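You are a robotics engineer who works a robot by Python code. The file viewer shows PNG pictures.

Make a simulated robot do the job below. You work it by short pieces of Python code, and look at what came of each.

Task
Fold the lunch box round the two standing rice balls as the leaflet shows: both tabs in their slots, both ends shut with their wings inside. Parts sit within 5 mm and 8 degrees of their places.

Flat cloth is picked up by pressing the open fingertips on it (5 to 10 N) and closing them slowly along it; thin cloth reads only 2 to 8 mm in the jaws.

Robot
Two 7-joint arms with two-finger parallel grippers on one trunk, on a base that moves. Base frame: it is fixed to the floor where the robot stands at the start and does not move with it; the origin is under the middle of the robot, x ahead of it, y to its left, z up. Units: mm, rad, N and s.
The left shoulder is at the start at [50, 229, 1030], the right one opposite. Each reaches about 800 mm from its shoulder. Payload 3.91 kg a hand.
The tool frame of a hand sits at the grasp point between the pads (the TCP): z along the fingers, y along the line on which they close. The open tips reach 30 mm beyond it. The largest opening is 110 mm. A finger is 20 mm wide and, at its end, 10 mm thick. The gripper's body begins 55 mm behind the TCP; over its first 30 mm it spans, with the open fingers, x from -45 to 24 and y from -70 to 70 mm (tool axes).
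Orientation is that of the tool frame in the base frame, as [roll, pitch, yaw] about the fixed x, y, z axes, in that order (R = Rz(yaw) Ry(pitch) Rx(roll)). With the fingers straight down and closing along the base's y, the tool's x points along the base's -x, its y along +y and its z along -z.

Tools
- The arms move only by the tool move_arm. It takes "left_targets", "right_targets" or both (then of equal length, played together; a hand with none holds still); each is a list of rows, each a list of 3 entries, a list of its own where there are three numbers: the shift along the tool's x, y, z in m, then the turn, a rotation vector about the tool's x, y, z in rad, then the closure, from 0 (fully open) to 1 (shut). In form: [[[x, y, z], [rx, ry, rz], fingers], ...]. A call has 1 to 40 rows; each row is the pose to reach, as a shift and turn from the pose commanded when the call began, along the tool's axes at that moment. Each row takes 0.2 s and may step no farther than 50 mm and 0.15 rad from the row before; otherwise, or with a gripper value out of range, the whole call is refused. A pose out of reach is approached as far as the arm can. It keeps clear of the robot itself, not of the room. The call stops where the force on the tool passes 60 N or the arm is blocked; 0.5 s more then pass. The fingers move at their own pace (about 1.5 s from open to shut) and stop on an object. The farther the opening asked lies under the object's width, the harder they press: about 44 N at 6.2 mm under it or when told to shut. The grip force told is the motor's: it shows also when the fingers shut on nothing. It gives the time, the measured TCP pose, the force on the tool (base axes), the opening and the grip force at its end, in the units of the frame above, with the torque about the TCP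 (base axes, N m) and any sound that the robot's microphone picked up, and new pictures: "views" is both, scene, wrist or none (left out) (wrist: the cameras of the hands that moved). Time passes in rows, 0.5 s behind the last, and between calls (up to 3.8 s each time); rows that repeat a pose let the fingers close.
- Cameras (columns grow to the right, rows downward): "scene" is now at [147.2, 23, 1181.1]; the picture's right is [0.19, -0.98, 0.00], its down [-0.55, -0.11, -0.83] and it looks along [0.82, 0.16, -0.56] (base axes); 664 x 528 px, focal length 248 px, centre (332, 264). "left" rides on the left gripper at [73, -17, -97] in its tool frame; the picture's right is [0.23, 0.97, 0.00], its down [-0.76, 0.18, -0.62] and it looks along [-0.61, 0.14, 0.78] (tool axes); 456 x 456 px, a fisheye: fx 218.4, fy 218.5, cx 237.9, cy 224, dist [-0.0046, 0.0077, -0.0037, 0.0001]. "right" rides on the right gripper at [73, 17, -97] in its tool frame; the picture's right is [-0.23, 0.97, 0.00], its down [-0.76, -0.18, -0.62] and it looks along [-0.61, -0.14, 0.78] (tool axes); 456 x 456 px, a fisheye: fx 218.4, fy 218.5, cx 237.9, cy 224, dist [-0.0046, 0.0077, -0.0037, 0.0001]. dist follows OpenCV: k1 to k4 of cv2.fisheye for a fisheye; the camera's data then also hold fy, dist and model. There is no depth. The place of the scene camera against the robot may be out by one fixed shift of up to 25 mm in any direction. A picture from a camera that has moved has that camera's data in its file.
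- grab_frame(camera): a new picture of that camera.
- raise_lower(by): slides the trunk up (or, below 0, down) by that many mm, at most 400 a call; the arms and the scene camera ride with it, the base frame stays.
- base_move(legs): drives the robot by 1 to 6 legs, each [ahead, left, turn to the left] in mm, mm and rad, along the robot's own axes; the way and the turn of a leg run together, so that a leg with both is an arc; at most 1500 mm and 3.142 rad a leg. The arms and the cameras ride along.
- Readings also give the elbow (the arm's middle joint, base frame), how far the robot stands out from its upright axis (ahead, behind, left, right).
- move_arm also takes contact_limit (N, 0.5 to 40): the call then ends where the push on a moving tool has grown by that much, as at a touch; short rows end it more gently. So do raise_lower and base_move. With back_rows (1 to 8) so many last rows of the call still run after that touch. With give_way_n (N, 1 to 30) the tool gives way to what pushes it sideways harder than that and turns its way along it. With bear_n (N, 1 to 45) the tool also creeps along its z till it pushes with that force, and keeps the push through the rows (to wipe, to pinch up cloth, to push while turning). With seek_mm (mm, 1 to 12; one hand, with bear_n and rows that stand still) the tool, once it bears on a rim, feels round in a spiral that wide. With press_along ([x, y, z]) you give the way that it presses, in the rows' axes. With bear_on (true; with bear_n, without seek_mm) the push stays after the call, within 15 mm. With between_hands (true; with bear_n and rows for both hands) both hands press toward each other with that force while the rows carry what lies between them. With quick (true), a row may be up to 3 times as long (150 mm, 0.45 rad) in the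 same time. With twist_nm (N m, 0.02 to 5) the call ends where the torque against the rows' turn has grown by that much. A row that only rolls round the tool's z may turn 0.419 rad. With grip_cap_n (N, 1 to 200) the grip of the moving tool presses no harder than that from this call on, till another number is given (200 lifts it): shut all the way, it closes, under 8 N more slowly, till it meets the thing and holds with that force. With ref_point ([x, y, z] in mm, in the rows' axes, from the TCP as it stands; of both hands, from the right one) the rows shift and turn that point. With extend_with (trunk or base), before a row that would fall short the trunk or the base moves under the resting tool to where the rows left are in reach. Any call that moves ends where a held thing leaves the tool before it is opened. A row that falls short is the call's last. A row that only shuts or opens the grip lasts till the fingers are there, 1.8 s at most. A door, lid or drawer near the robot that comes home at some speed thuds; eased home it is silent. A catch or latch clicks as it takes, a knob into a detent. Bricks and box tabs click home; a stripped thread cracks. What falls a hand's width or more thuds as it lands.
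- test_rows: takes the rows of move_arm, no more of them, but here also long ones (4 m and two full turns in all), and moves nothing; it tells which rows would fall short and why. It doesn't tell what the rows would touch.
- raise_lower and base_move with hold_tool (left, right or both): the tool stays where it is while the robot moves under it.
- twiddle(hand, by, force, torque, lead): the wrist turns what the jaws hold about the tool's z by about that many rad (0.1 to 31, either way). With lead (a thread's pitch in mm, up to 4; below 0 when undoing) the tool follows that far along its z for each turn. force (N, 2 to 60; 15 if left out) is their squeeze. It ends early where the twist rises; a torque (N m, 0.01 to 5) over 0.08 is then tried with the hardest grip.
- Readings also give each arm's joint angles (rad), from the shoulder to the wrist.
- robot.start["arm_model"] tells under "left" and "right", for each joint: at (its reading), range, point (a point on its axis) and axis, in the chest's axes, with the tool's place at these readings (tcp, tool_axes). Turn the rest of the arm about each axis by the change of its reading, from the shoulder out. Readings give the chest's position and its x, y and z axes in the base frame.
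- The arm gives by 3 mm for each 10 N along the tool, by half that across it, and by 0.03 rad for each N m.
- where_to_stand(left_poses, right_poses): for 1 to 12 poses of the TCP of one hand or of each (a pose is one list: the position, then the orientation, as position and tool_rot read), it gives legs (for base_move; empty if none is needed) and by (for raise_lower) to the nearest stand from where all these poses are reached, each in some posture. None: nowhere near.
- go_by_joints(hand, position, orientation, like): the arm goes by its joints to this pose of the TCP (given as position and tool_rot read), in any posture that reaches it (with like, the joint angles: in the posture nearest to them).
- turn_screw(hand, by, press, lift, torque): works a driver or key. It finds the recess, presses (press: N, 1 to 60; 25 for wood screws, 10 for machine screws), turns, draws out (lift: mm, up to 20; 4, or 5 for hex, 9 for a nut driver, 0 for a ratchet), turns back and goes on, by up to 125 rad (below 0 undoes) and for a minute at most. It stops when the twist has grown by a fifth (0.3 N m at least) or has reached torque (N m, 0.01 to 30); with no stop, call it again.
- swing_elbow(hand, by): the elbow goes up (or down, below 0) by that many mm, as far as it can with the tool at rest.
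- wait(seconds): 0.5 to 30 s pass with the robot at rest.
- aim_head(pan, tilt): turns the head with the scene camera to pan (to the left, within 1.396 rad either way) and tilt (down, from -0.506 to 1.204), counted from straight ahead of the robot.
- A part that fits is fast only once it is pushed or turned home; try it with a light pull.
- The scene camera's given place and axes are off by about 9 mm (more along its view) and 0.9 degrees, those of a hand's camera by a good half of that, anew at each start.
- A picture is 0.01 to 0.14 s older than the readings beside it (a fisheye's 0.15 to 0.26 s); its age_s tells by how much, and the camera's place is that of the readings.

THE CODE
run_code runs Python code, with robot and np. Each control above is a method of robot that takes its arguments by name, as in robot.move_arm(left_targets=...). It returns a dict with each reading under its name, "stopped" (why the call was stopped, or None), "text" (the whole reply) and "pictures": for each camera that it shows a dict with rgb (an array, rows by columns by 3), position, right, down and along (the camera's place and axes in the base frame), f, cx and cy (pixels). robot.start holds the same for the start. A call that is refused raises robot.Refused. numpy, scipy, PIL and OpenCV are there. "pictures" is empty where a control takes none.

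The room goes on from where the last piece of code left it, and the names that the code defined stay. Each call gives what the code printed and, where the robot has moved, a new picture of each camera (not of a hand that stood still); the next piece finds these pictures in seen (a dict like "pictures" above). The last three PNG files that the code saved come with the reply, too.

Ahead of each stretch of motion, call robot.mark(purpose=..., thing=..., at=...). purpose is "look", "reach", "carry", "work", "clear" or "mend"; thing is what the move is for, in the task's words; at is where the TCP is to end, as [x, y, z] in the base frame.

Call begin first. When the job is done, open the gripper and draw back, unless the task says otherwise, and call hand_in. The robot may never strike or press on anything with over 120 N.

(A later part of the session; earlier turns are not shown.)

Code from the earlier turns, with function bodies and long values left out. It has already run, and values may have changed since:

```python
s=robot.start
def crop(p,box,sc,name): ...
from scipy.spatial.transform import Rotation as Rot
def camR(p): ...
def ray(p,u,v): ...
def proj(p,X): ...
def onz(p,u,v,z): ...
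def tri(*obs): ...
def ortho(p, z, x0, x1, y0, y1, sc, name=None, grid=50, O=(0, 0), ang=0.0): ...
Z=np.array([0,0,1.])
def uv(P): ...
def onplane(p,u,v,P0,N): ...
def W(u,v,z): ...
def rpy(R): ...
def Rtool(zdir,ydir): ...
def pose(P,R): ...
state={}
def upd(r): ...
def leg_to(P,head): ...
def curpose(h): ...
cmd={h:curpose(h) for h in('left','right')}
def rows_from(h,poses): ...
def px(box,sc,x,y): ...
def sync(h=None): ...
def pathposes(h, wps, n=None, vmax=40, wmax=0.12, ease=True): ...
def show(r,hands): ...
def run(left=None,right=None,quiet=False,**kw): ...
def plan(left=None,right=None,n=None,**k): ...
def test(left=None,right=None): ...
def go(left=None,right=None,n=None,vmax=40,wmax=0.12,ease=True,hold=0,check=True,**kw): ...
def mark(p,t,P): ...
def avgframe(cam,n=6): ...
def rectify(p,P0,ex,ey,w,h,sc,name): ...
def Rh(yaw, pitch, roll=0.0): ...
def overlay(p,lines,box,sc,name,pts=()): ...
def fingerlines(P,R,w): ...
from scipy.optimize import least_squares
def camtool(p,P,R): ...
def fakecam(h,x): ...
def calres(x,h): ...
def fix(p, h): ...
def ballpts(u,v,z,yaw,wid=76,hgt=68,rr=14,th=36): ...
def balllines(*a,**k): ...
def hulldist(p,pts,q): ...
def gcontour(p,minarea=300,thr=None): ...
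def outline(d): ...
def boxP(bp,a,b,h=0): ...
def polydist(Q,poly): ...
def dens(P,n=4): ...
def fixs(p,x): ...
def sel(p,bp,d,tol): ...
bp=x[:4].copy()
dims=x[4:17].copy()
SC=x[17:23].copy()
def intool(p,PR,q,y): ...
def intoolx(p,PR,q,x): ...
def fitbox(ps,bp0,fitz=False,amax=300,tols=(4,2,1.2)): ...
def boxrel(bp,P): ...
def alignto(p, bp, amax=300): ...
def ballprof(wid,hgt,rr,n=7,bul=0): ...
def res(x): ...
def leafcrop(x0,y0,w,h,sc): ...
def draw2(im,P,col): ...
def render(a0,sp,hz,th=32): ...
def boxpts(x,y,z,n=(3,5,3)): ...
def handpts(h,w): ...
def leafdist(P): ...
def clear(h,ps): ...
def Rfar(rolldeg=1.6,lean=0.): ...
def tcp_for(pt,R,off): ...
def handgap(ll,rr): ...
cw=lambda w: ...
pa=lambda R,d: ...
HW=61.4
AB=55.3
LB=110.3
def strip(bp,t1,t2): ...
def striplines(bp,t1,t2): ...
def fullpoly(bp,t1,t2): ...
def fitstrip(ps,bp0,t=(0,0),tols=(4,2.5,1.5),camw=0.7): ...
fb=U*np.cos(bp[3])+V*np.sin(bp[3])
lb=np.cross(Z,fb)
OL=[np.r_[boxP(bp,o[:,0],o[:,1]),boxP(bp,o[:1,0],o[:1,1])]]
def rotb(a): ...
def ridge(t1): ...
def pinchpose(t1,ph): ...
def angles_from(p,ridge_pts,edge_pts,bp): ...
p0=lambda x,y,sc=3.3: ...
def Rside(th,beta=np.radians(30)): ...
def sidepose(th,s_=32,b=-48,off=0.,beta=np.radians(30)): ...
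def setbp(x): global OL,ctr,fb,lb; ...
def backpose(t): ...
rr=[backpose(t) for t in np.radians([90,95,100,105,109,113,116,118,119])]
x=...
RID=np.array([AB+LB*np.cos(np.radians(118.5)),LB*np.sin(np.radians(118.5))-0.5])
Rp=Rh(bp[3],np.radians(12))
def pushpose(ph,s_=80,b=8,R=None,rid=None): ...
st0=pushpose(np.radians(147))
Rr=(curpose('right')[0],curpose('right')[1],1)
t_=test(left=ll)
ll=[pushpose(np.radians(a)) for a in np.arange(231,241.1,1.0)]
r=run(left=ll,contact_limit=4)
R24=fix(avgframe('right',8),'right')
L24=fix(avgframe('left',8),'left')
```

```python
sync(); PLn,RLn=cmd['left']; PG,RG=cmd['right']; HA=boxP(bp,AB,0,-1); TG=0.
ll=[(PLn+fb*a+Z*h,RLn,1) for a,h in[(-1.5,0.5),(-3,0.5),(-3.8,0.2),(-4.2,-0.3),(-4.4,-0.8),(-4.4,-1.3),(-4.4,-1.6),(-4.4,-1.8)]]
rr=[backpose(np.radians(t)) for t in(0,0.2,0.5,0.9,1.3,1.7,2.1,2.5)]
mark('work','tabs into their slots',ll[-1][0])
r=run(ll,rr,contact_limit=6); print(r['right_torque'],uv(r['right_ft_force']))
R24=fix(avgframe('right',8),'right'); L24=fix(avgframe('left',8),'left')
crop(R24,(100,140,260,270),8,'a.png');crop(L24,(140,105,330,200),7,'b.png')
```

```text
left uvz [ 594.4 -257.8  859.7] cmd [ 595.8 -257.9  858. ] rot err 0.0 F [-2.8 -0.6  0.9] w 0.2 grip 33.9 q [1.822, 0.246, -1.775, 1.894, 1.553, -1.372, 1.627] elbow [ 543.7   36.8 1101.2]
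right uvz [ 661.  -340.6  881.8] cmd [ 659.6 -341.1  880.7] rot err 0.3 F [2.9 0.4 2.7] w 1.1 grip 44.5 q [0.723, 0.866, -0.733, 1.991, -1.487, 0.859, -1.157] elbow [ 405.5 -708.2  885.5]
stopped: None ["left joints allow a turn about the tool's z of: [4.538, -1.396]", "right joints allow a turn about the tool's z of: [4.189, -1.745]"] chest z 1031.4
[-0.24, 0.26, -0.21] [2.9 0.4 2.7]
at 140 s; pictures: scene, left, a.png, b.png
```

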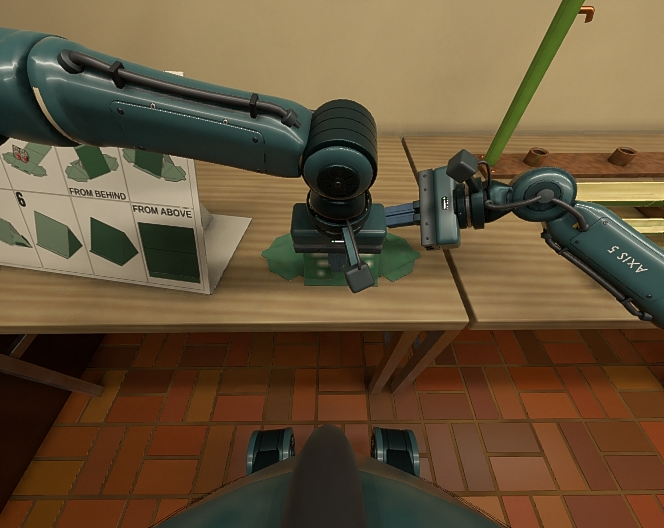

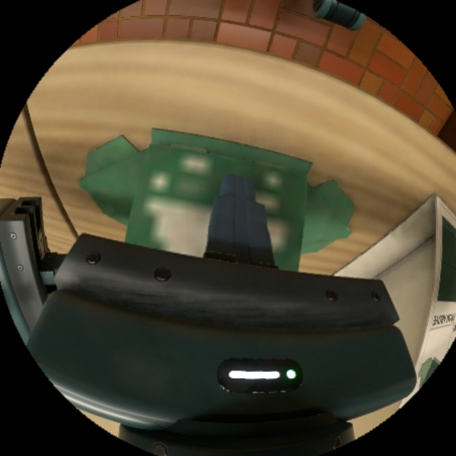

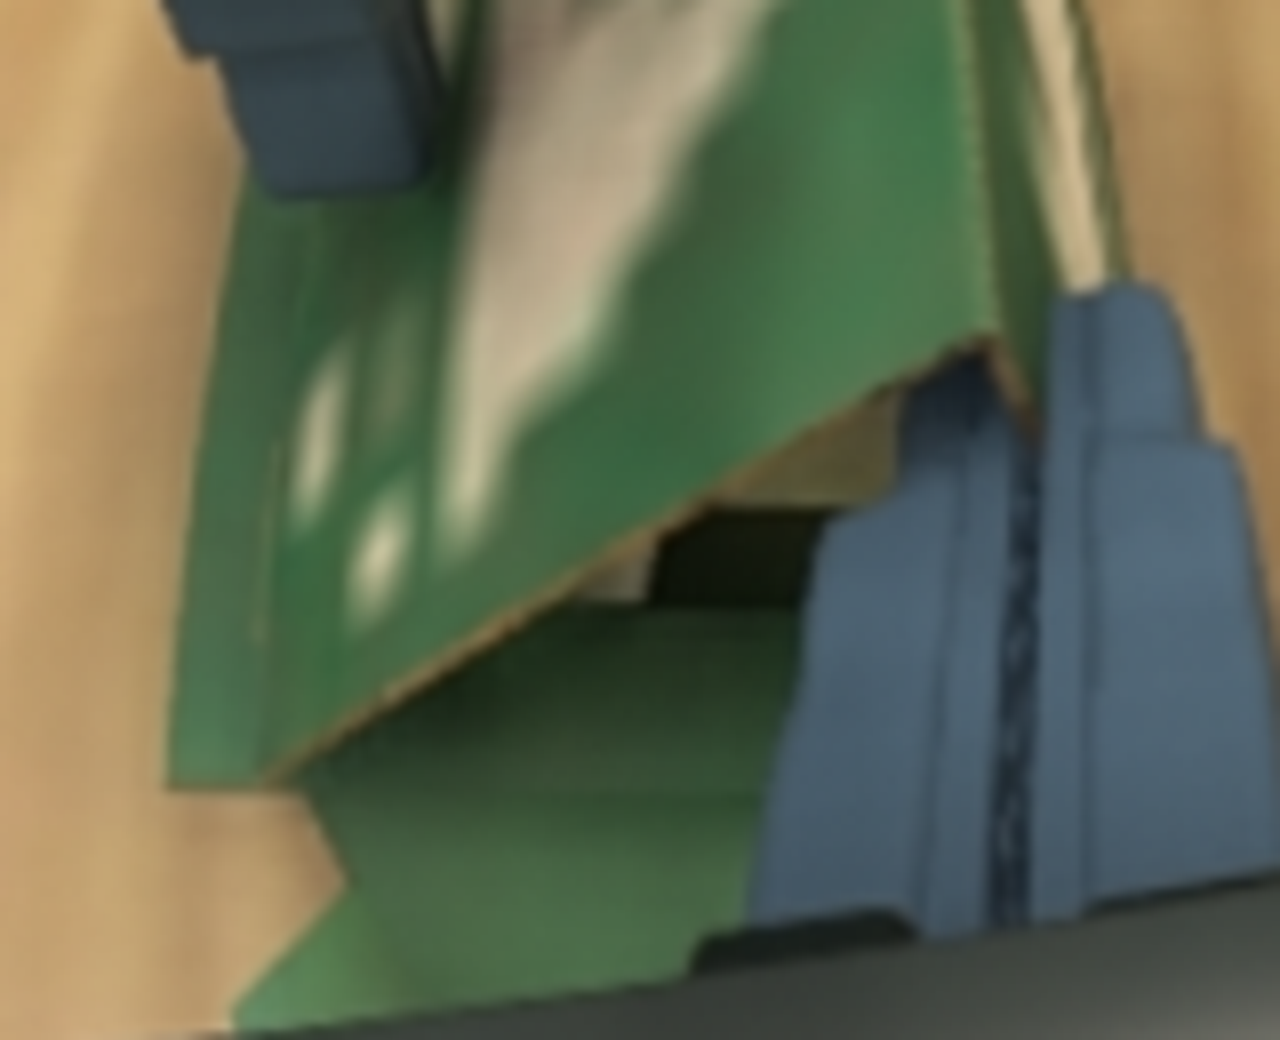

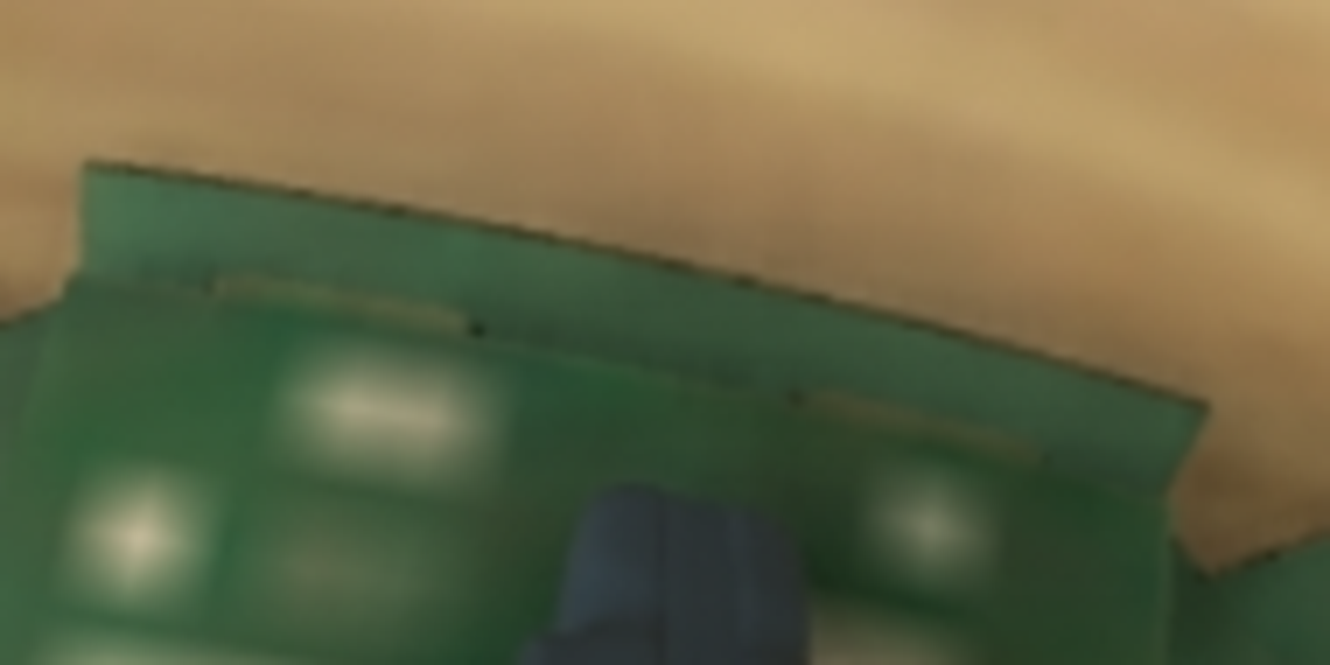

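```python
sync('left'); PLn,RLn=cmd['left']
ll=[(PLn+(fb*0.8-Z*0.6)*d,RLn,1) for d in(0.6,1.2,1.8,2.4,3.0,3.0)]
mark('work','tabs into their slots',ll[-1][0])
r=run(left=ll,contact_limit=10); print(r['right_torque'],uv(r['right_ft_force']))
R24=fix(avgframe('right',8),'right'); L24=fix(avgframe('left',8),'left')
crop(R24,(100,140,260,270),8,'a.png');crop(L24,(140,105,330,200),7,'b.png')
```

```text
left uvz [ 594.9 -258.6  858.4] cmd [ 596.8 -257.9  857.9] rot err 0.2 F [-5.7  1.1  3.5] w 0.2 grip 33.9 q [1.819, 0.248, -1.775, 1.888, 1.555, -1.372, 1.62] elbow [ 543.4   35.9 1103.4]
stopped: None ["left joints allow a turn about the tool's z of: [4.538, -1.396]"] chest z 1031.3
[-0.14, 0.27, -0.22] [ 3.2 -1.5  2.4]
at 142 s; pictures: scene, a.png, b.png
```

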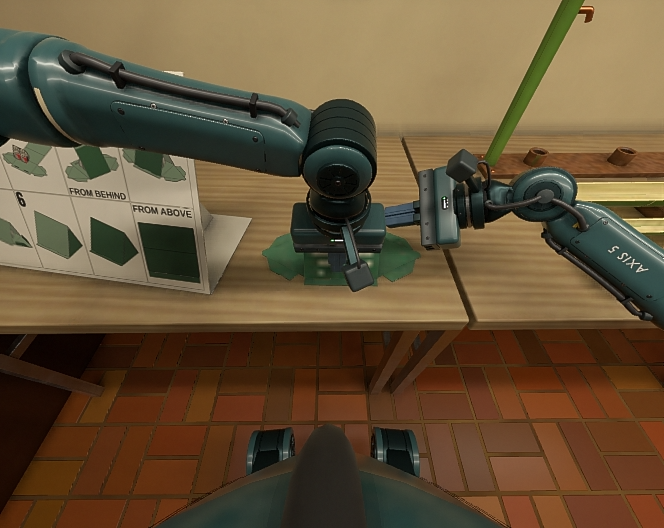

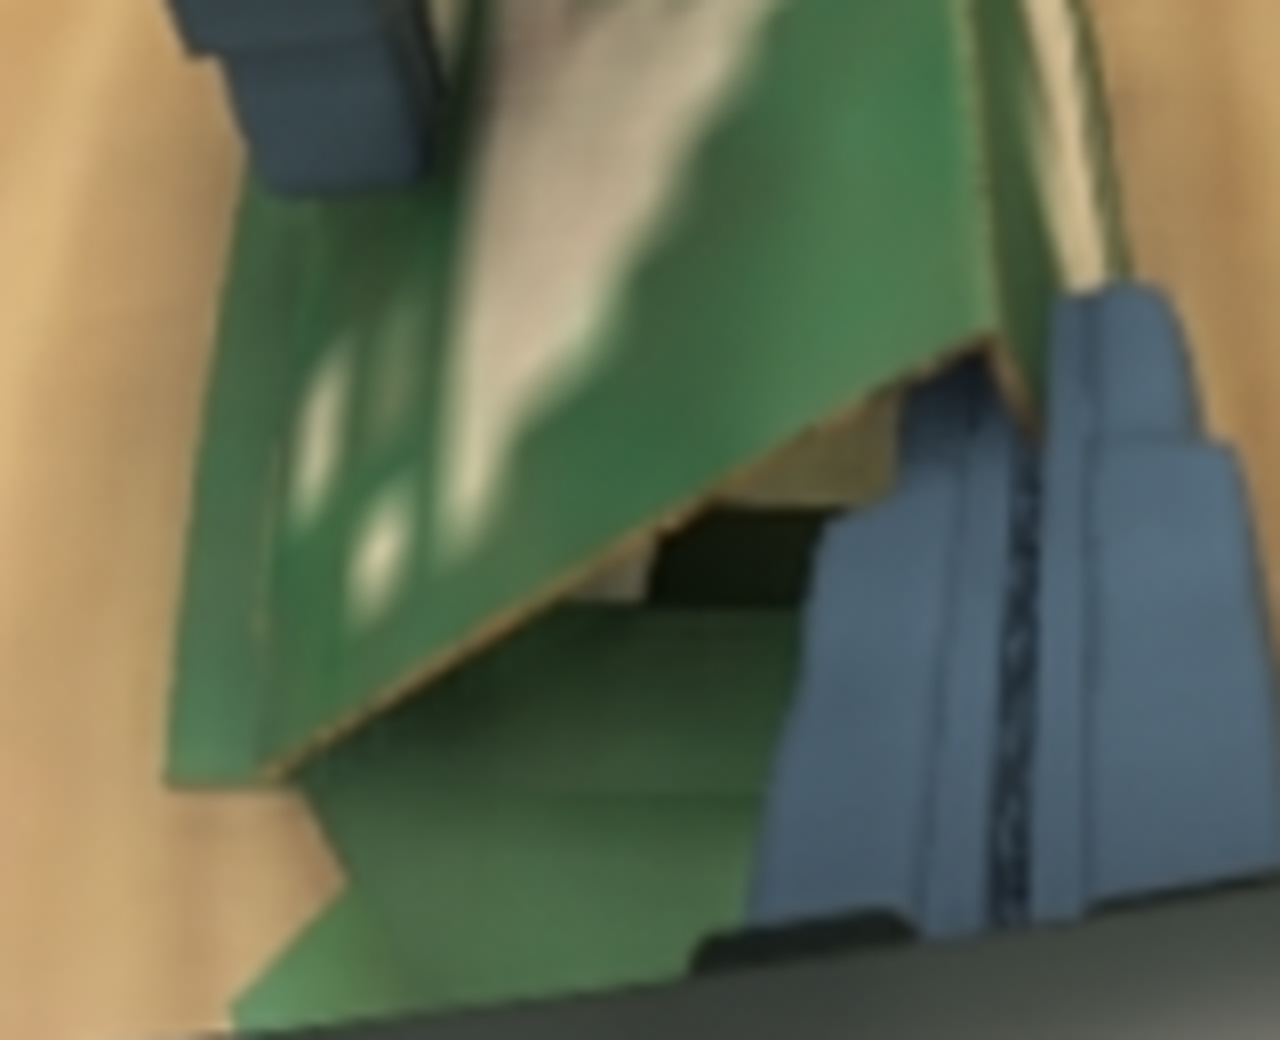

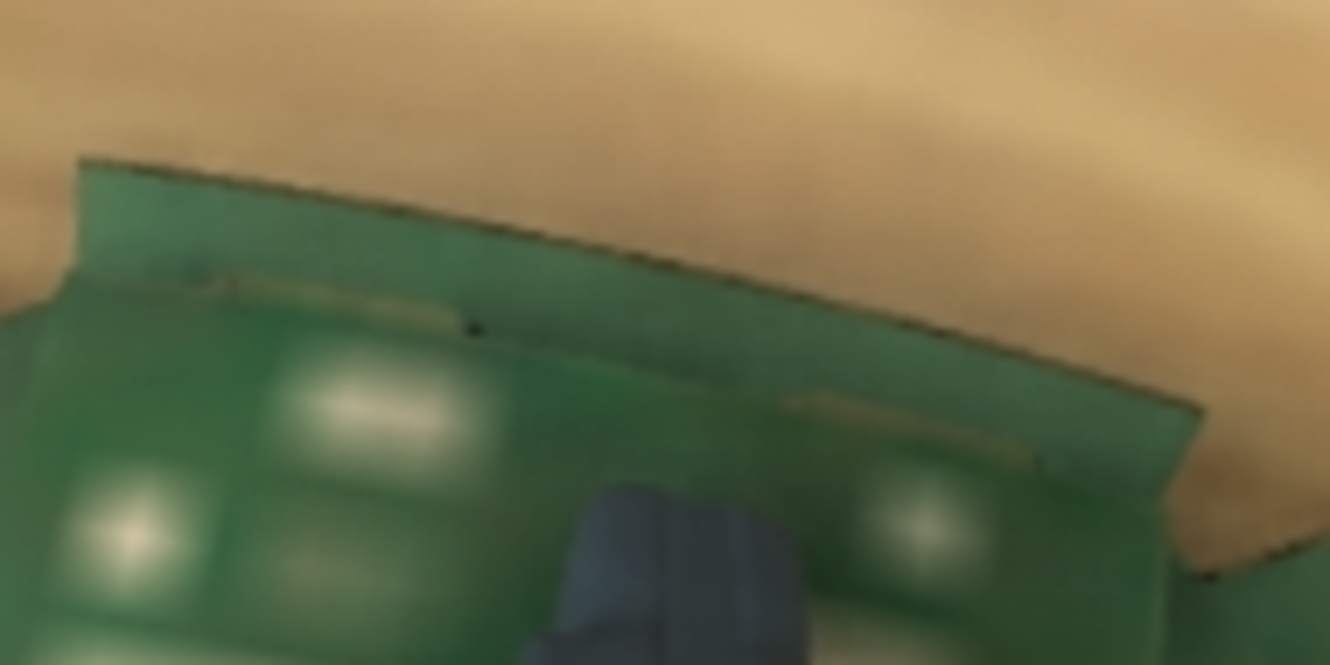

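```python
PLn,RLn=cmd['left']
ll=[(PLn+fb*d+Z*0.35*d,RLn,1) for d in(0.5,1.0,1.5,2.0,2.0)]
mark('work','tabs into their slots',ll[-1][0])
r=run(left=ll,contact_limit=10); print(r['right_torque'],uv(r['right_ft_force']))
R24=fix(avgframe('right',8),'right'); L24=fix(avgframe('left',8),'left')
crop(R24,(100,140,260,270),8,'a.png');crop(L24,(140,105,330,200),7,'b.png')
```

```text
left uvz [ 596.5 -257.3  859.1] cmd [ 598.8 -257.9  858.6] rot err 0.2 F [-4.5  0.6  3.3] w 0.2 grip 34.1 q [1.819, 0.246, -1.775, 1.881, 1.555, -1.372, 1.613] elbow [ 543.4   35.9 1103.4]
stopped: None ["left joints allow a turn about the tool's z of: [4.538, -1.396]", 'heard: click, click'] chest z 1031.3
[-0.1, 0.21, -0.21] [ 2.4 -0.9  0.9]
at 143 s; pictures: scene, a.png, b.png
```

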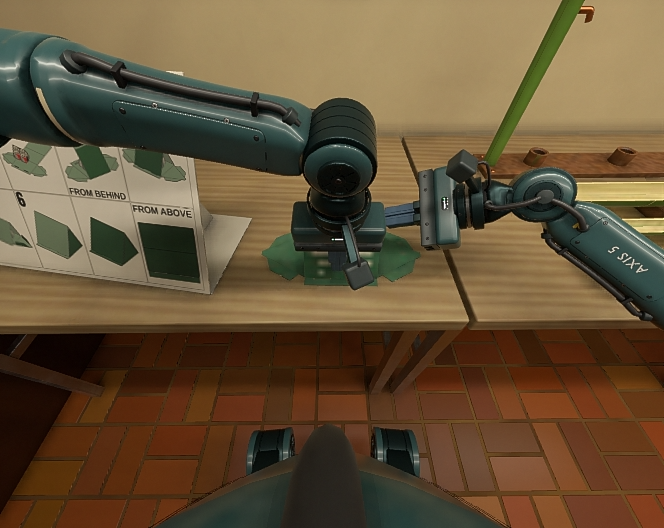

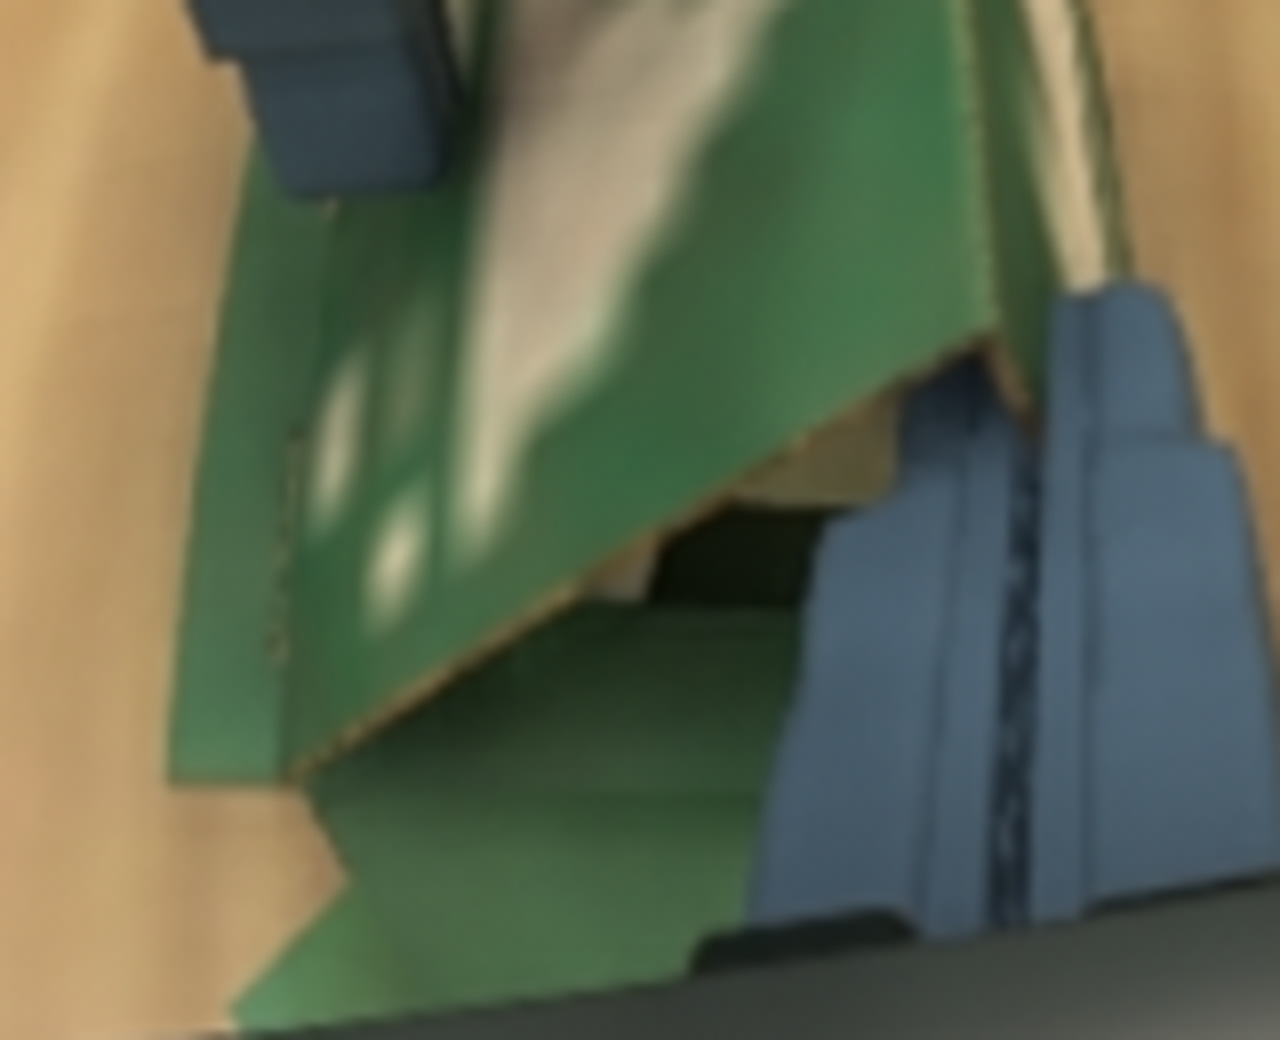

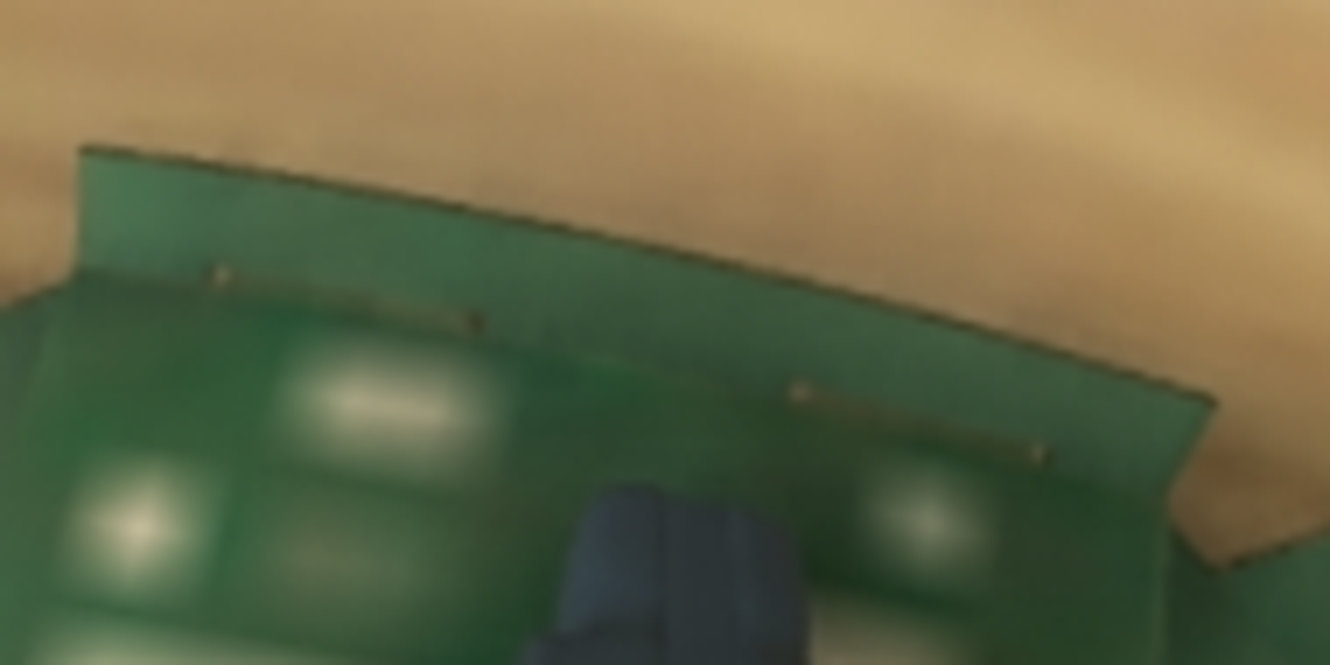

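```python
sync()
def endP(side,r_,a,n_=0,e_=0.):
    # point of an end: r_ along the panel, a across, n_ above its inner face; side -1 right, +1 left
    return boxP(bp,a,side*(HW+r_*np.cos(e_)-n_*np.sin(e_)),r_*np.sin(e_)+n_*np.cos(e_))
P,R=cmd['right']
Rv=Rh(bp[3]+np.pi/2,0)
Hv=tcp_for(endP(-1,52,0,45),Rv,(0,0,30))
out1=(P-lb*40,R,cw(8))
wA=[out1,(P-lb*75+Z*35,Rh(bp[3]-np.radians(120),np.radians(-25)),cw(40)),(Hv-lb*70+Z*45,Rh(bp[3]-np.radians(195),0),cw(80)),(Hv,Rv,0)]
wB=[out1,(P-lb*75+Z*35,Rh(bp[3]-np.radians(30),np.radians(10),np.radians(25)),cw(40)),(Hv-lb*70+Z*45,Rh(bp[3]+np.radians(30),0),cw(80)),(Hv,Rv,0)]
print(test(right=wA)[:300]);print(test(right=wB)[:300])
```

```text
right hand would fall short: row 4 (row 4: joint 6, 7 at its end (1 is at the shoulder); short by 11.0 mm and 0.698 rad; another posture of the arm reaches the last pose; with extend_with the robot looks for a place from which the rows are in reach)
right hand would fall short: row 4 (row 4: joint 7 at its end (1 is at the shoulder); short by 49.0 mm and 0.663 rad; another posture of the arm reaches the last pose; with extend_with the robot looks for a place from which the rows are in reach)
at 143 s; pictures: scene
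```

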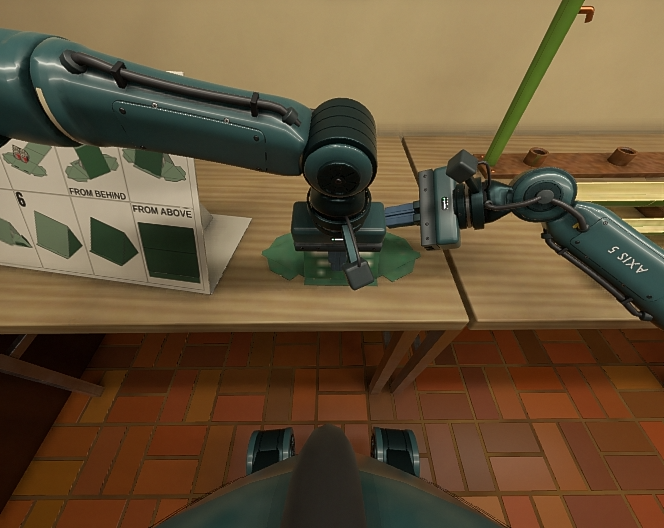

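```python
AM=s['arm_model']
def fk(h,q):
    m=AM[h]; T=np.eye(4); pts=[]
    for i in range(7):
        ax=np.array(m['axis'][i]); p=np.array(m['point'][i]); pts.append(T[:3,:3]@p+T[:3,3])
        Rr=Rot.from_rotvec(ax/np.linalg.norm(ax)*(q[i]-m['at'][i])).as_matrix(); A=np.eye(4);A[:3,:3]=Rr;A[:3,3]=p-Rr@p; T=T@A
    C=np.array(state['chest axes']).T; c=np.array(state['chest position'])
    return c+C@(T[:3,:3]@np.array(m['tcp'])+T[:3,3]), C@T[:3,:3]@np.array(m['tool_axes']).T, [c+C@p for p in pts]
for h in('left','right'):
    P_,R_,pts=fk(h,state[h+'_joint angles']); print(P_-curpose(h)[0],np.degrees(Rot.from_matrix(R_@curpose(h)[1].T).magnitude()),uv(pts[3]),uv(state[h+'_elbow']))
def ik(h,P,R,q0,ez):
    def res(q):
        P_,R_,pts=fk(h,q); return np.r_[P_-P,300*Rot.from_matrix(R_@R.T).as_rotvec(),(pts[3][2]-ez)*0.3]
    f=least_squares(res,q0); return f.x,np.abs(f.fun).max(),uv(fk(h,f.x)[2][3])
for nm,Pt,Rt in[('flat',tcp_for(endP(-1,52,0,0),Rv,(0,0,30)),Rv),('raised',tcp_for(endP(-1,50,0,11,1.2),Rv,(0,0,30)),Rv),('roll+15',tcp_for(endP(-1,52,25,10),rotb(0.26)@Rv,(0,0,30)),rotb(0.26)@Rv),('roll-15',tcp_for(endP(-1,52,-25,10),rotb(-0.26)@Rv,(0,0,30)),rotb(-0.26)@Rv)]:
    for ez in(950,1030,1100,1180):
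        q,err,el=ik('right',Pt,Rt,[1.5,0.4,-1.3,1.5,-1.6,1.7,2.6],ez); print(nm,ez,np.round(q,2).tolist(),round(err,1),el)
```

```text
[ 1.7 -0.6 -0.2] 0.1185260894383563 [ 543.1   36.1 1102.6] [ 543.4   35.9 1103.4]
[-1.   0.5  0. ] 0.0910057915392354 [ 403.8 -707.4  883.1] [ 406.7 -708.9  881.5]
flat 950 [1.23, 0.58, -1.17, 1.79, -1.81, 1.83, 2.71] 0.0 [ 508.7 -634.3  950. ]
flat 1030 [1.57, 0.64, -1.6, 1.79, -1.58, 1.54, 2.74] 0.0 [ 513.8 -646.6 1030. ]
flat 1100 [1.86, 0.58, -1.97, 1.79, -1.38, 1.29, 2.72] 0.0 [ 512.4 -634.  1100. ]
flat 1180 [2.16, 0.4, -2.38, 1.79, -1.07, 0.98, 2.6] 0.0 [ 502.4 -586.6 1180. ]
raised 950 [1.25, 0.4, -1.03, 1.72, -1.82, 2.0, 2.78] 0.0 [ 532.8 -583.2  950. ]
raised 1030 [1.56, 0.5, -1.43, 1.72, -1.56, 1.71, 2.81] 0.0 [ 534.1 -608.8 1030. ]
raised 1100 [1.83, 0.49, -1.77, 1.72, -1.36, 1.46, 2.79] 0.0 [ 526.5 -607.1 1100. ]
raised 1180 [2.14, 0.37, -2.18, 1.72, -1.06, 1.17, 2.67] 0.0 [ 506.9 -575.4 1180. ]
roll+15 950 [1.23, 0.63, -1.18, 1.92, -2.02, 1.74, 2.75] 0.0 [ 501.6 -645.6  950. ]
roll+15 1030 [1.57, 0.68, -1.59, 1.92, -1.83, 1.47, 2.85] 0.0 [ 506.6 -657.5 1030. ]
roll+15 1100 [1.86, 0.63, -1.95, 1.92, -1.67, 1.23, 2.89] 0.0 [ 504.9 -646.2 1100. ]
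roll+15 1180 [2.17, 0.46, -2.34, 1.92, -1.46, 0.91, 2.89] 0.0 [ 494.7 -603.4 1180. ]
roll-15 950 [1.24, 0.53, -1.15, 1.65, -1.6, 1.96, 2.69] 0.0 [ 517.  -619.4  950. ]
roll-15 1030 [1.57, 0.59, -1.59, 1.65, -1.35, 1.67, 2.66] 0.0 [ 521.7 -633.4 1030. ]
roll-15 1100 [1.85, 0.53, -1.98, 1.65, -1.12, 1.43, 2.58] 0.0 [ 519.9 -620.5 1100. ]
roll-15 1180 [2.14, 0.34, -2.42, 1.65, -0.75, 1.16, 2.37] 0.0 [ 509.2 -568.8 1180. ]
at 143 s; pictures: none, as the robot has not moved
```

```python
from PIL import Image
ps={}
for c in ['scene','left','right']:
    r=robot.grab_frame(camera=c)
    p=r['pictures'][c]
    ps[c]=p
    im=Image.fromarray(p['rgb']); im=im.resize((im.width*2,im.height*2),Image.LANCZOS); im.save(f'/tmp/now_{c}.png')
print(r['text'])
```

```text
taken
at 143 s; pictures: now_scene.png, now_left.png, now_right.png
```

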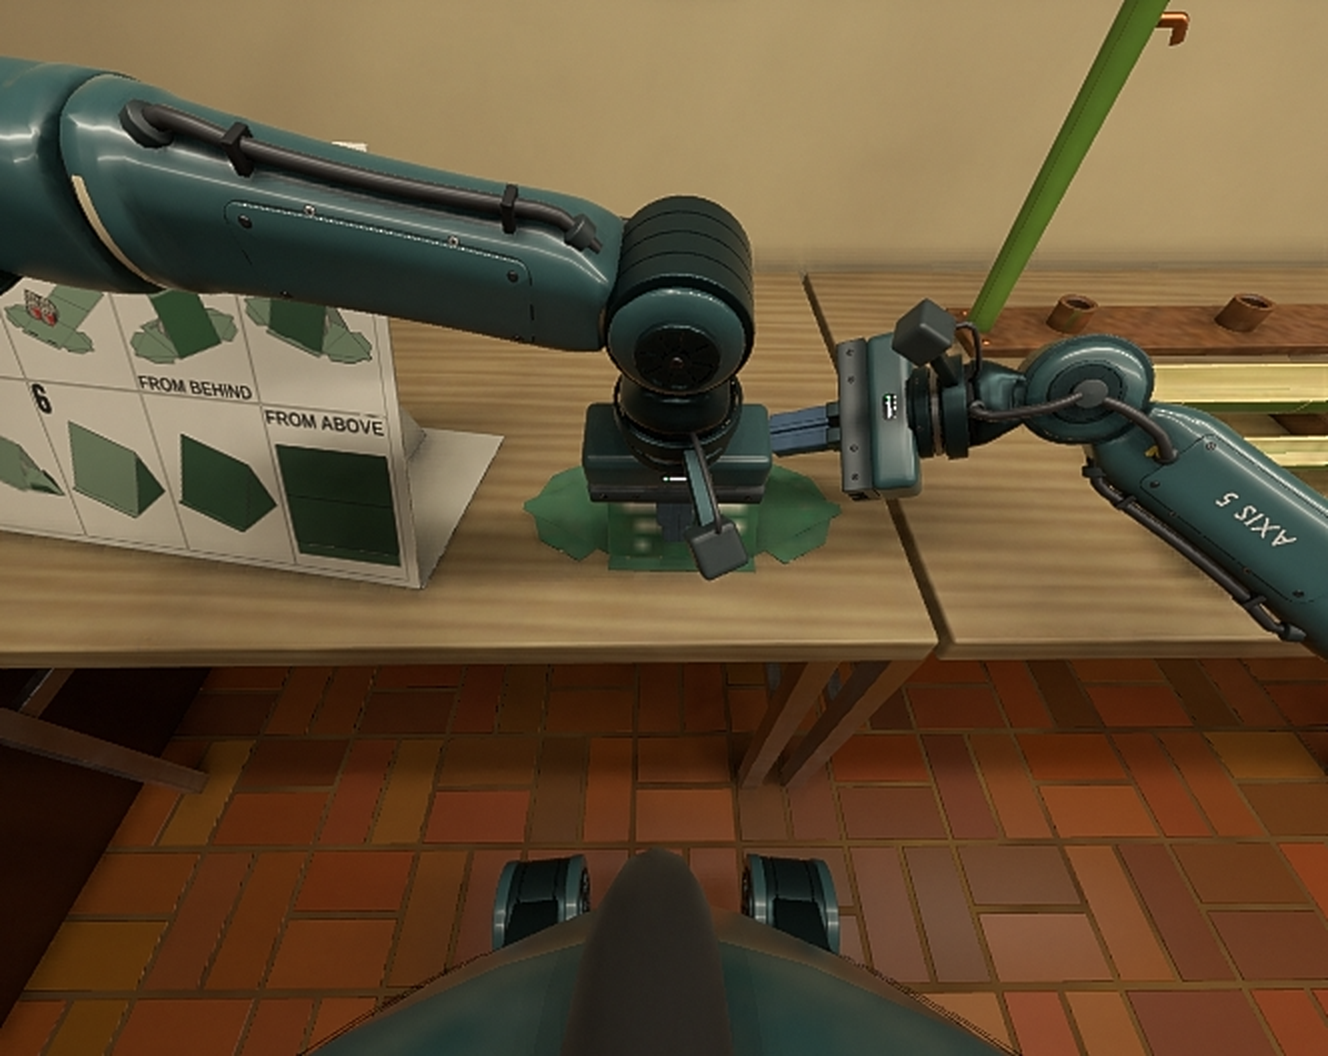

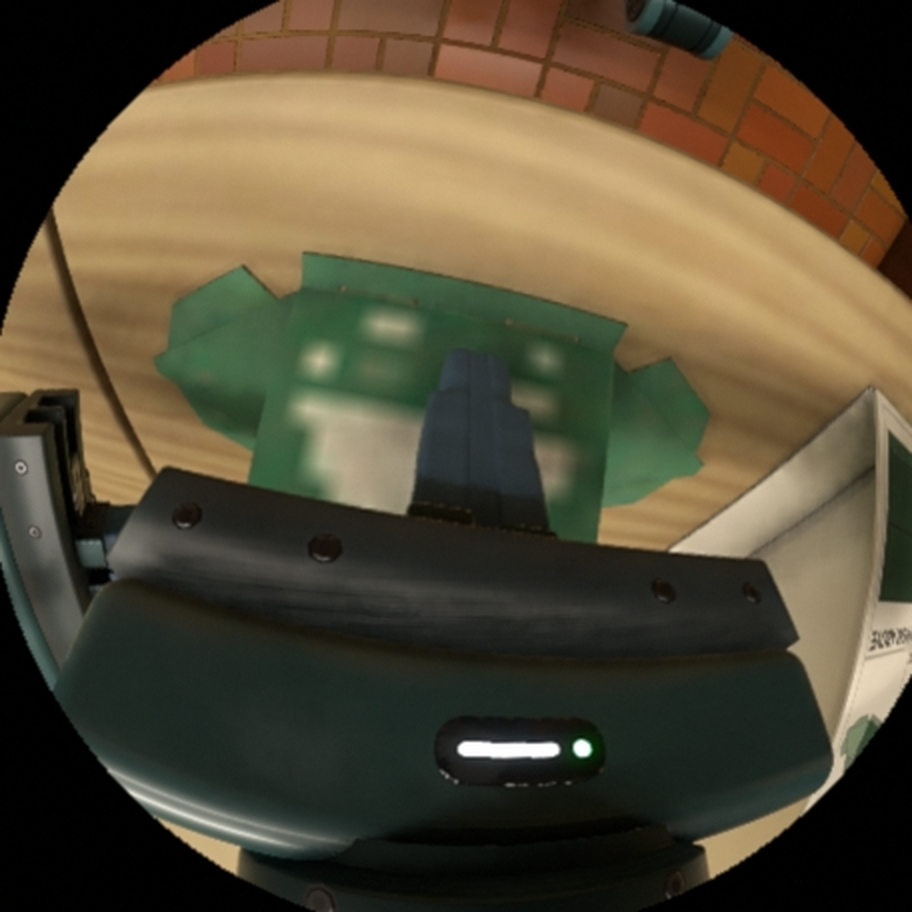

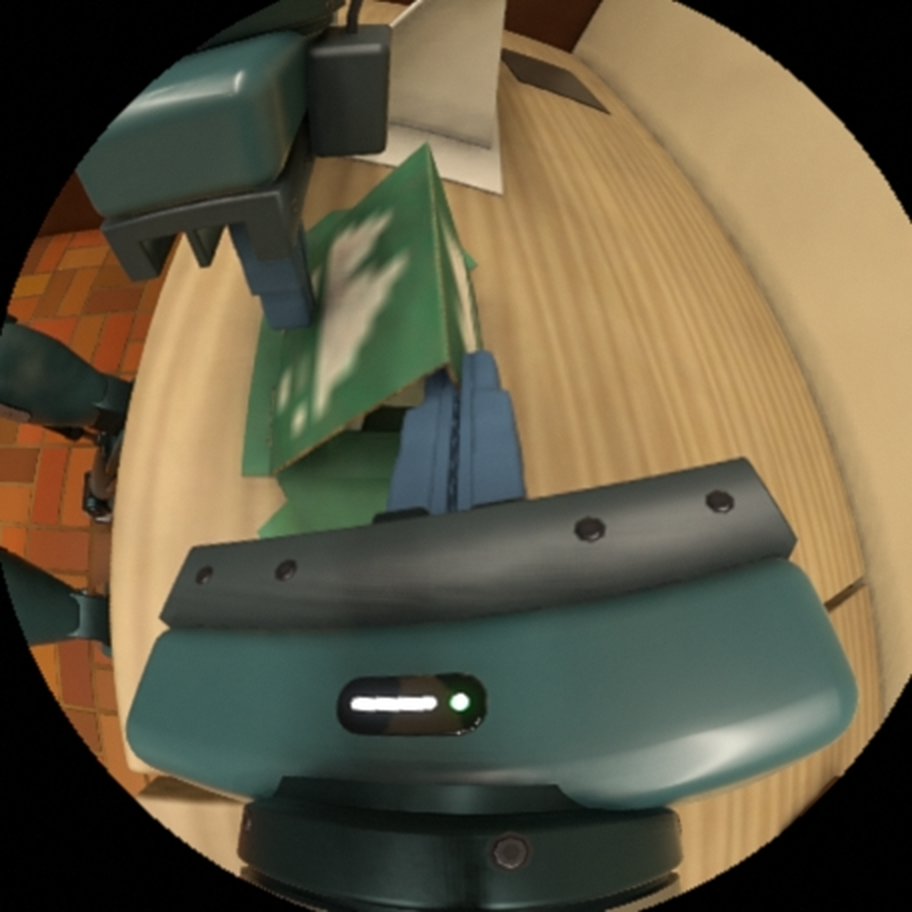

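```python
print(state)
print(bp,dims,OL if 'OL' in globals() else None)
for h in ['left','right']:
    P,R=curpose(h); print(h,boxrel(bp,P),np.round(np.array([fb,lb,Z])@R,3))
```

```text
{'stopped': None, 'time_s': 142.7, 'left_position': [649.5, -11.2, 859.1], 'left_tool_rot': [3.14, 0.201, -2.76], 'left_ft_force': [-4.4, -1.2, 3.3], 'left_torque': [-0.05, 0.09, 0.02], 'left_width': 0.2, 'left_grip_force': 34.1, 'left_joint angles': [1.819, 0.246, -1.775, 1.881, 1.555, -1.372, 1.613], 'left_elbow': [489.0, 239.8, 1103.4], 'right_position': [741.0, -64.1, 881.4], 'right_tool_rot': [2.273, -0.832, 2.67], 'right_ft_force': [2.5, 0.1, 0.9], 'right_torque': [-0.1, 0.21, -0.21], 'right_width': 1.1, 'right_grip_force': 44.0, 'right_joint angles': [0.723, 0.867, -0.735, 1.993, -1.492, 0.857, -1.152], 'right_elbow': [645.7, -501.0, 881.5], 'trunk travel left (down, up)': [-252.0, 251.0], 'robot x, y, heading': [281.9, -159.3, 0.402], 'stands out': [504.0, 295.0, 340.0, 531.0], 'chest position': [279.9, -158.1, 1031.3], 'chest axes': [[0.9213, 0.3888, 0.0004], [-0.3888, 0.9213, 0.0001], [-0.0004, -0.0002, 1.0]], 'head pan, tilt': [0.0, 0.899], 'arm_model': {'left': {'at': [1.68494, 0.62657, -1.19712, 1.56643, 1.67098, -2.0101, 0.98], 'range': [[-1.15192, 2.96706], [-0.40143, 2.56563], [-2.56563, 2.56563], [0.03491, 2.51327], [-2.86234, 2.86234], [-2.00713, 2.00713], [-3.00197, 3.00197]], 'point': [[50.0, 164.6, 0.0], [50.0, 229.0, 0.0], [124.8, 283.5, 8.6], [309.5, 395.7, 37.1], [374.0, 335.3, 79.7], [476.8, 182.0, 166.5], [476.8, 182.0, 111.5]], 'axis': [[0.0, -1.0, 0.0], [-0.114, 0.0, 0.9935], [-0.8048, -0.5863, -0.0923], [0.3187, -0.2957, -0.9005], [-0.5042, 0.7516, -0.4253], [-0.8305, -0.5571, 0.0], [0.0, 0.0, 1.0]], 'slides': [False, False, False, False, False, False, False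], 'tcp': [476.8, 182.0, -23.5], 'tool_axes': [[-1.0, -0.0001, 0.0], [-0.0001, 1.0, 0.0], [0.0, 0.0, -1.0]]}, 'right': {'at': [1.57621, 0.71855, -1.08996, 1.98217, -1.35926, 2.00992, -1.82945], 'range': [[-1.15192, 2.96706], [-0.40143, 2.56563], [-2.56563, 2.56563], [0.03491, 2.51327], [-2.86234, 2.86234], [-2.00713, 2.00713], [-3.00197, 3.00197]], 'point': [[50.0, -164.6, 0.0], [50.0, -229.0, 0.0], [120.0, -290.2, 0.4], [295.0, -419.7, 10.6], [335.7, -342.5, 55.2], [382.9, -164.0, 141.9], [382.9, -164.0, 86.9]], 'axis': [[0.0, -1.0, 0.0], [0.0054, 0.0, -1.0], [0.7527, -0.6583, 0.0041], [-0.3092, -0.3481, 0.885], [0.2317, 0.875, 0.4251], [-0.9667, 0.2559, 0.0001], [-0.0001, 0.0, -1.0]], 'slides': [False, False, False, False, False, False, False], 'tcp': [382.9, -164.0, -48.1], 'tool_axes': [[-1.0, 0.0001, 0.0001], [0.0001, 1.0, 0.0], [-0.0001, 0.0, -1.0]]}}, "right joints allow a turn about the tool's z of": [4.189, -1.745], "left joints allow a turn about the tool's z of": [4.538, -1.396], 'stopped in row 7 (left hand)': "the force on the tool changed by as much as was asked; the commanded pose now lies on the row's line, as far along as the tool got", 'left_mean force': [-0.04, 0.21, -0.09], 'right_mean force': [0.03, -0.18, 0.2], 'stopped in row 12 (left hand)': "the force on the tool changed by as much as was asked; the commanded pose now lies on the row's line, as far along as the tool got", 'left_still pressing with': 20, 'stopped in row 11 (right hand)': "the force on the tool changed by as much as was asked; the commanded pose now lies on the row's line, as far along as the tool got", 'right hand out of reach, approached as far as the arm can': 'row 5 (row 5: joint 6 at its end (1 is at the shoulder); short by 4.0 mm and 0.017 rad)', 'stopped in row 11 (left hand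)': "the force on the tool changed by as much as was asked; the commanded pose now lies on the row's line, as far along as the tool got", 'heard': 'click, click'}
[ 652.  -265.9  801.    -0. ] [ 61.   69.   54.5 276.3  53.5  84.7   4.4  12.   60.   26.7  39.3  63.4  74.6] [array([[ 617.3,   32.9,  801. ],
       [ 631.8,   38.7,  801. ],
       [ 633.8,   52.4,  801. ],
       [ 615.8,   61. ,  801. ],
       [ 621.3,  102.8,  801. ],
       [ 644.1,  124. ,  801. ],
       [ 645.8,  135.5,  801. ],
       [ 654. ,  138.8,  801. ],
       [ 663.2,  131.6,  801. ],
       [ 694.3,  132. ,  801. ],
       [ 727.2,  105.6,  801. ],
       [ 720.1,   87. ,  801. ],
       [ 731. ,   78.4,  801. ],
       [ 937.9,  161.4,  801. ],
       [ 983.3,   48.2,  801. ],
       [ 776.4,  -34.7,  801. ],
       [ 774.4,  -48.4,  801. ],
       [ 792.4,  -57. ,  801. ],
       [ 786.9,  -98.8,  801. ],
       [ 764.1, -120.1,  801. ],
       [ 762.4, -131.5,  801. ],
       [ 754.2, -134.8,  801. ],
       [ 745. , -127.7,  801. ],
       [ 713.9, -128.1,  801. ],
       [ 681. , -101.7,  801. ],
       [ 688.1,  -83. ,  801. ],
       [ 677.2,  -74.5,  801. ],
       [ 662.7,  -80.3,  801. ],
       [ 617.3,   32.9,  801. ]])]
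left [-55.6   8.1  58.1] [[-1.  -0.   0.2]
 [-0.   1.   0. ]
 [-0.2  0.  -1. ]]
right [  9.7 -75.1  80.4] [[-0.4  0.9  0.3]
 [ 0.5 -0.   0.9]
 [ 0.7  0.5 -0.4]]
at 143 s; pictures: none, as the robot has not moved
```

```python
sync()
PL,RL=curpose('left'); PR,RR=curpose('right')
ll=[(PL-fb*3+Z*1.5,RL,1),(PL-fb*7+Z*5,RL,1),(PL-fb*9+Z*12,RL,1),(PL-fb*8+Z*22,RL,1),(PL-fb*6+Z*32,RL,1),(PL-fb*4+Z*40,RL,1),(PL-fb*2+Z*46,RL,1),(PL-fb*1+Z*50,RL,1),(PL+Z*52,RL,1)]
c8=cw(8)
rr=[(PR,RR,c8)]*4+[(PR-lb*d,RR,c8) for d in (4,13,25,36,42)]
t=test(ll,rr); print(t, handgap(ll,rr).round(), clear('left',ll).round())
if 'every row is in reach' in t:
    mark('clear','lunch box',rr[-1][0])
    r=run(ll,rr,grip_cap_n=200)
    print(r['text'])
```

```text
every row is in reach [37. 39. 41. 40. 41. 49. 61. 73. 79.] [119. 120. 121. 121. 121. 121. 121. 121. 120.]
left uvz [ 599.7 -260.3  909.3] cmd [ 596.5 -257.3  911.1] rot err 0.2 F [-0.3  0.2 -0.4] w 0.2 grip 33.5 q [1.888, 0.258, -1.688, 1.855, 1.653, -1.456, 1.567] elbow [ 535.5   40.2 1126.3]
right uvz [ 659.1 -383.2  881.5] cmd [ 660.6 -383.   881.4] rot err 0.5 F [-0.2 -0.8 -0.3] w 7.1 grip 0.1 q [0.654, 0.963, -0.651, 1.976, -1.342, 0.883, -1.304] elbow [ 379.  -729.3  892.7]
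stopped: None ["left joints allow a turn about the tool's z of: [4.538, -1.396]", "right joints allow a turn about the tool's z of: [5.585, -1.745]"] chest z 1031.3
time_s: 144.9
left_position: [653.6, -12.8, 909.3]
left_tool_rot: [3.139, 0.205, -2.759]
left_ft_force: [-0.4, 0.1, -0.4]
left_torque: [-0.01, -0.03, 0.01]
left_width: 0.2
left_grip_force: 33.5
left_joint angles: [1.888, 0.258, -1.688, 1.855, 1.653, -1.456, 1.567]
left_elbow: [480.0, 240.8, 1126.3]
right_position: [755.3, -103.8, 881.5]
right_tool_rot: [2.266, -0.826, 2.677]
right_ft_force: [0.1, -0.8, -0.3]
right_torque: [-0.01, 0.0, -0.01]
right_width: 7.1
right_grip_force: 0.1
right_joint angles: [0.654, 0.963, -0.651, 1.976, -1.342, 0.883, -1.304]
right_elbow: [627.8, -530.5, 892.7]
left joints allow a turn about the tool's z of: [4.538, -1.396]
right joints allow a turn about the tool's z of: [5.585, -1.745]
trunk travel left (down, up): [-252.0, 251.0]
robot x, y, heading: [281.9, -159.3, 0.402]
stands out: [502.0, 295.0, 341.0, 551.0]
chest position: [280.1, -158.0, 1031.3]
chest axes: [[0.9213, 0.3888, 0.0001], [-0.3888, 0.9213, 0.0001], [0.0, -0.0001, 1.0]]
head pan, tilt: [0.0, 0.899]
at 145 s; pictures: scene, right, left
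```

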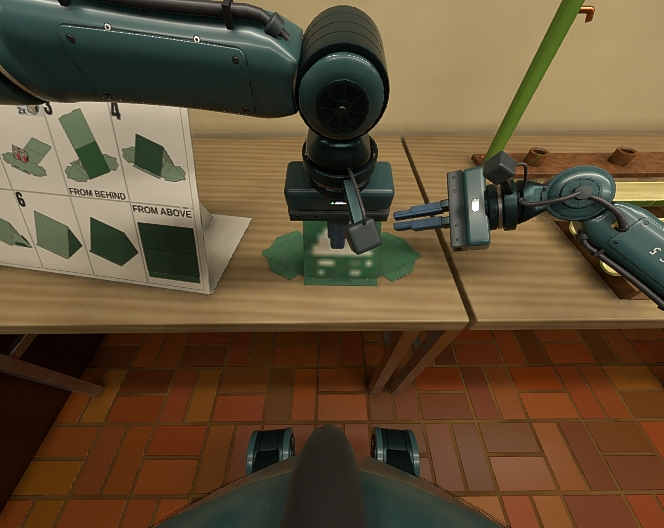

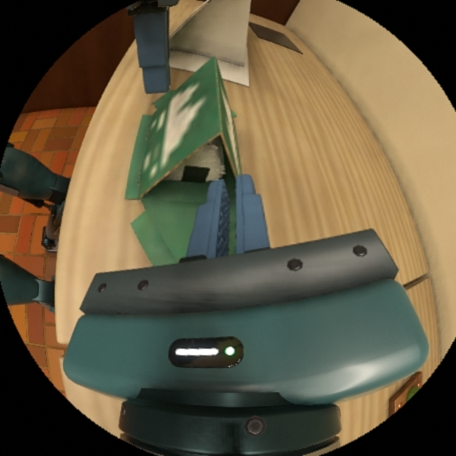

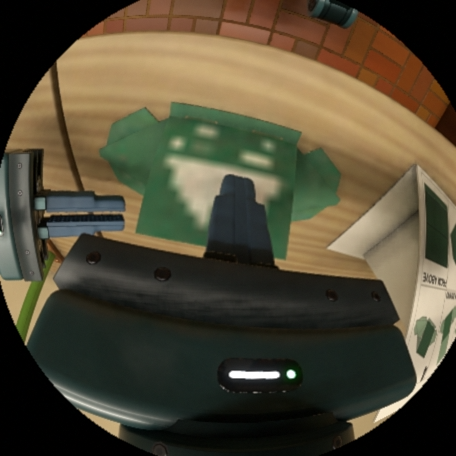

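```python
pl=fix(avgframe('left',8),'left'); pr=fix(avgframe('right',8),'right'); psn=fixs(avgframe('scene',8),SC)
def endlines(side,e=0.,th=(0.,0.),n0=0.):
    # th: wing angles for the front (a<0) and back (a>0) wing
    T=[endP(side,0,-53.5,n0,e),endP(side,84.7,-4.4,n0,e),endP(side,84.7,4.4,n0,e),endP(side,0,53.5,n0,e),endP(side,0,-53.5,n0,e)]
    out=[T]
    for sg,t in zip((-1,1),th):
        out.append([endP(side,*wingpt(q,t,sg),e) for q in ((46.5,12),(60,26.7),(39.3,63.4),(10.3,74.6))])
    return out
H0=np.array([46.5,12.]); Hd=np.array([10.3-46.5,74.6-12]); Hd/=np.linalg.norm(Hd); Hn=np.array([Hd[1],-Hd[0]])
def wingpt(q,t,sg):
    q=np.array(q,float); s=(q-H0)@Hd; d=(q-H0)@Hn; p=H0+s*Hd+d*np.cos(t)*Hn
    return p[1],sg*p[0],d*np.sin(t)
def tubelines(af=-55.5,ar=0.,hr=96.,ab=56.):
    L=[[boxP(bp,-69.5,-61.4),boxP(bp,-69.5,61.4)],[boxP(bp,ar,-61.4,hr),boxP(bp,ar,61.4,hr)],[boxP(bp,af,-61.4),boxP(bp,af,61.4)]]
    for s in(-1,1): L.append([boxP(bp,-69.5,s*61.4),boxP(bp,af,s*61.4),boxP(bp,ar,s*61.4,hr),boxP(bp,ab,s*61.4)])
    return L
L=tubelines()+endlines(-1)+endlines(1)
overlay(pl,L,(80,80,360,280),4,'/tmp/a.png'); overlay(pr,L,(100,30,300,280),4,'/tmp/b.png'); overlay(psn,L,(250,200,440,300),6,'/tmp/c.png')
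print(bp, Hd,Hn)
```

```text
[ 652.  -265.9  801.    -0. ] [-0.5  0.9] [0.9 0.5]
at 145 s; pictures: a.png, b.png, c.png
```

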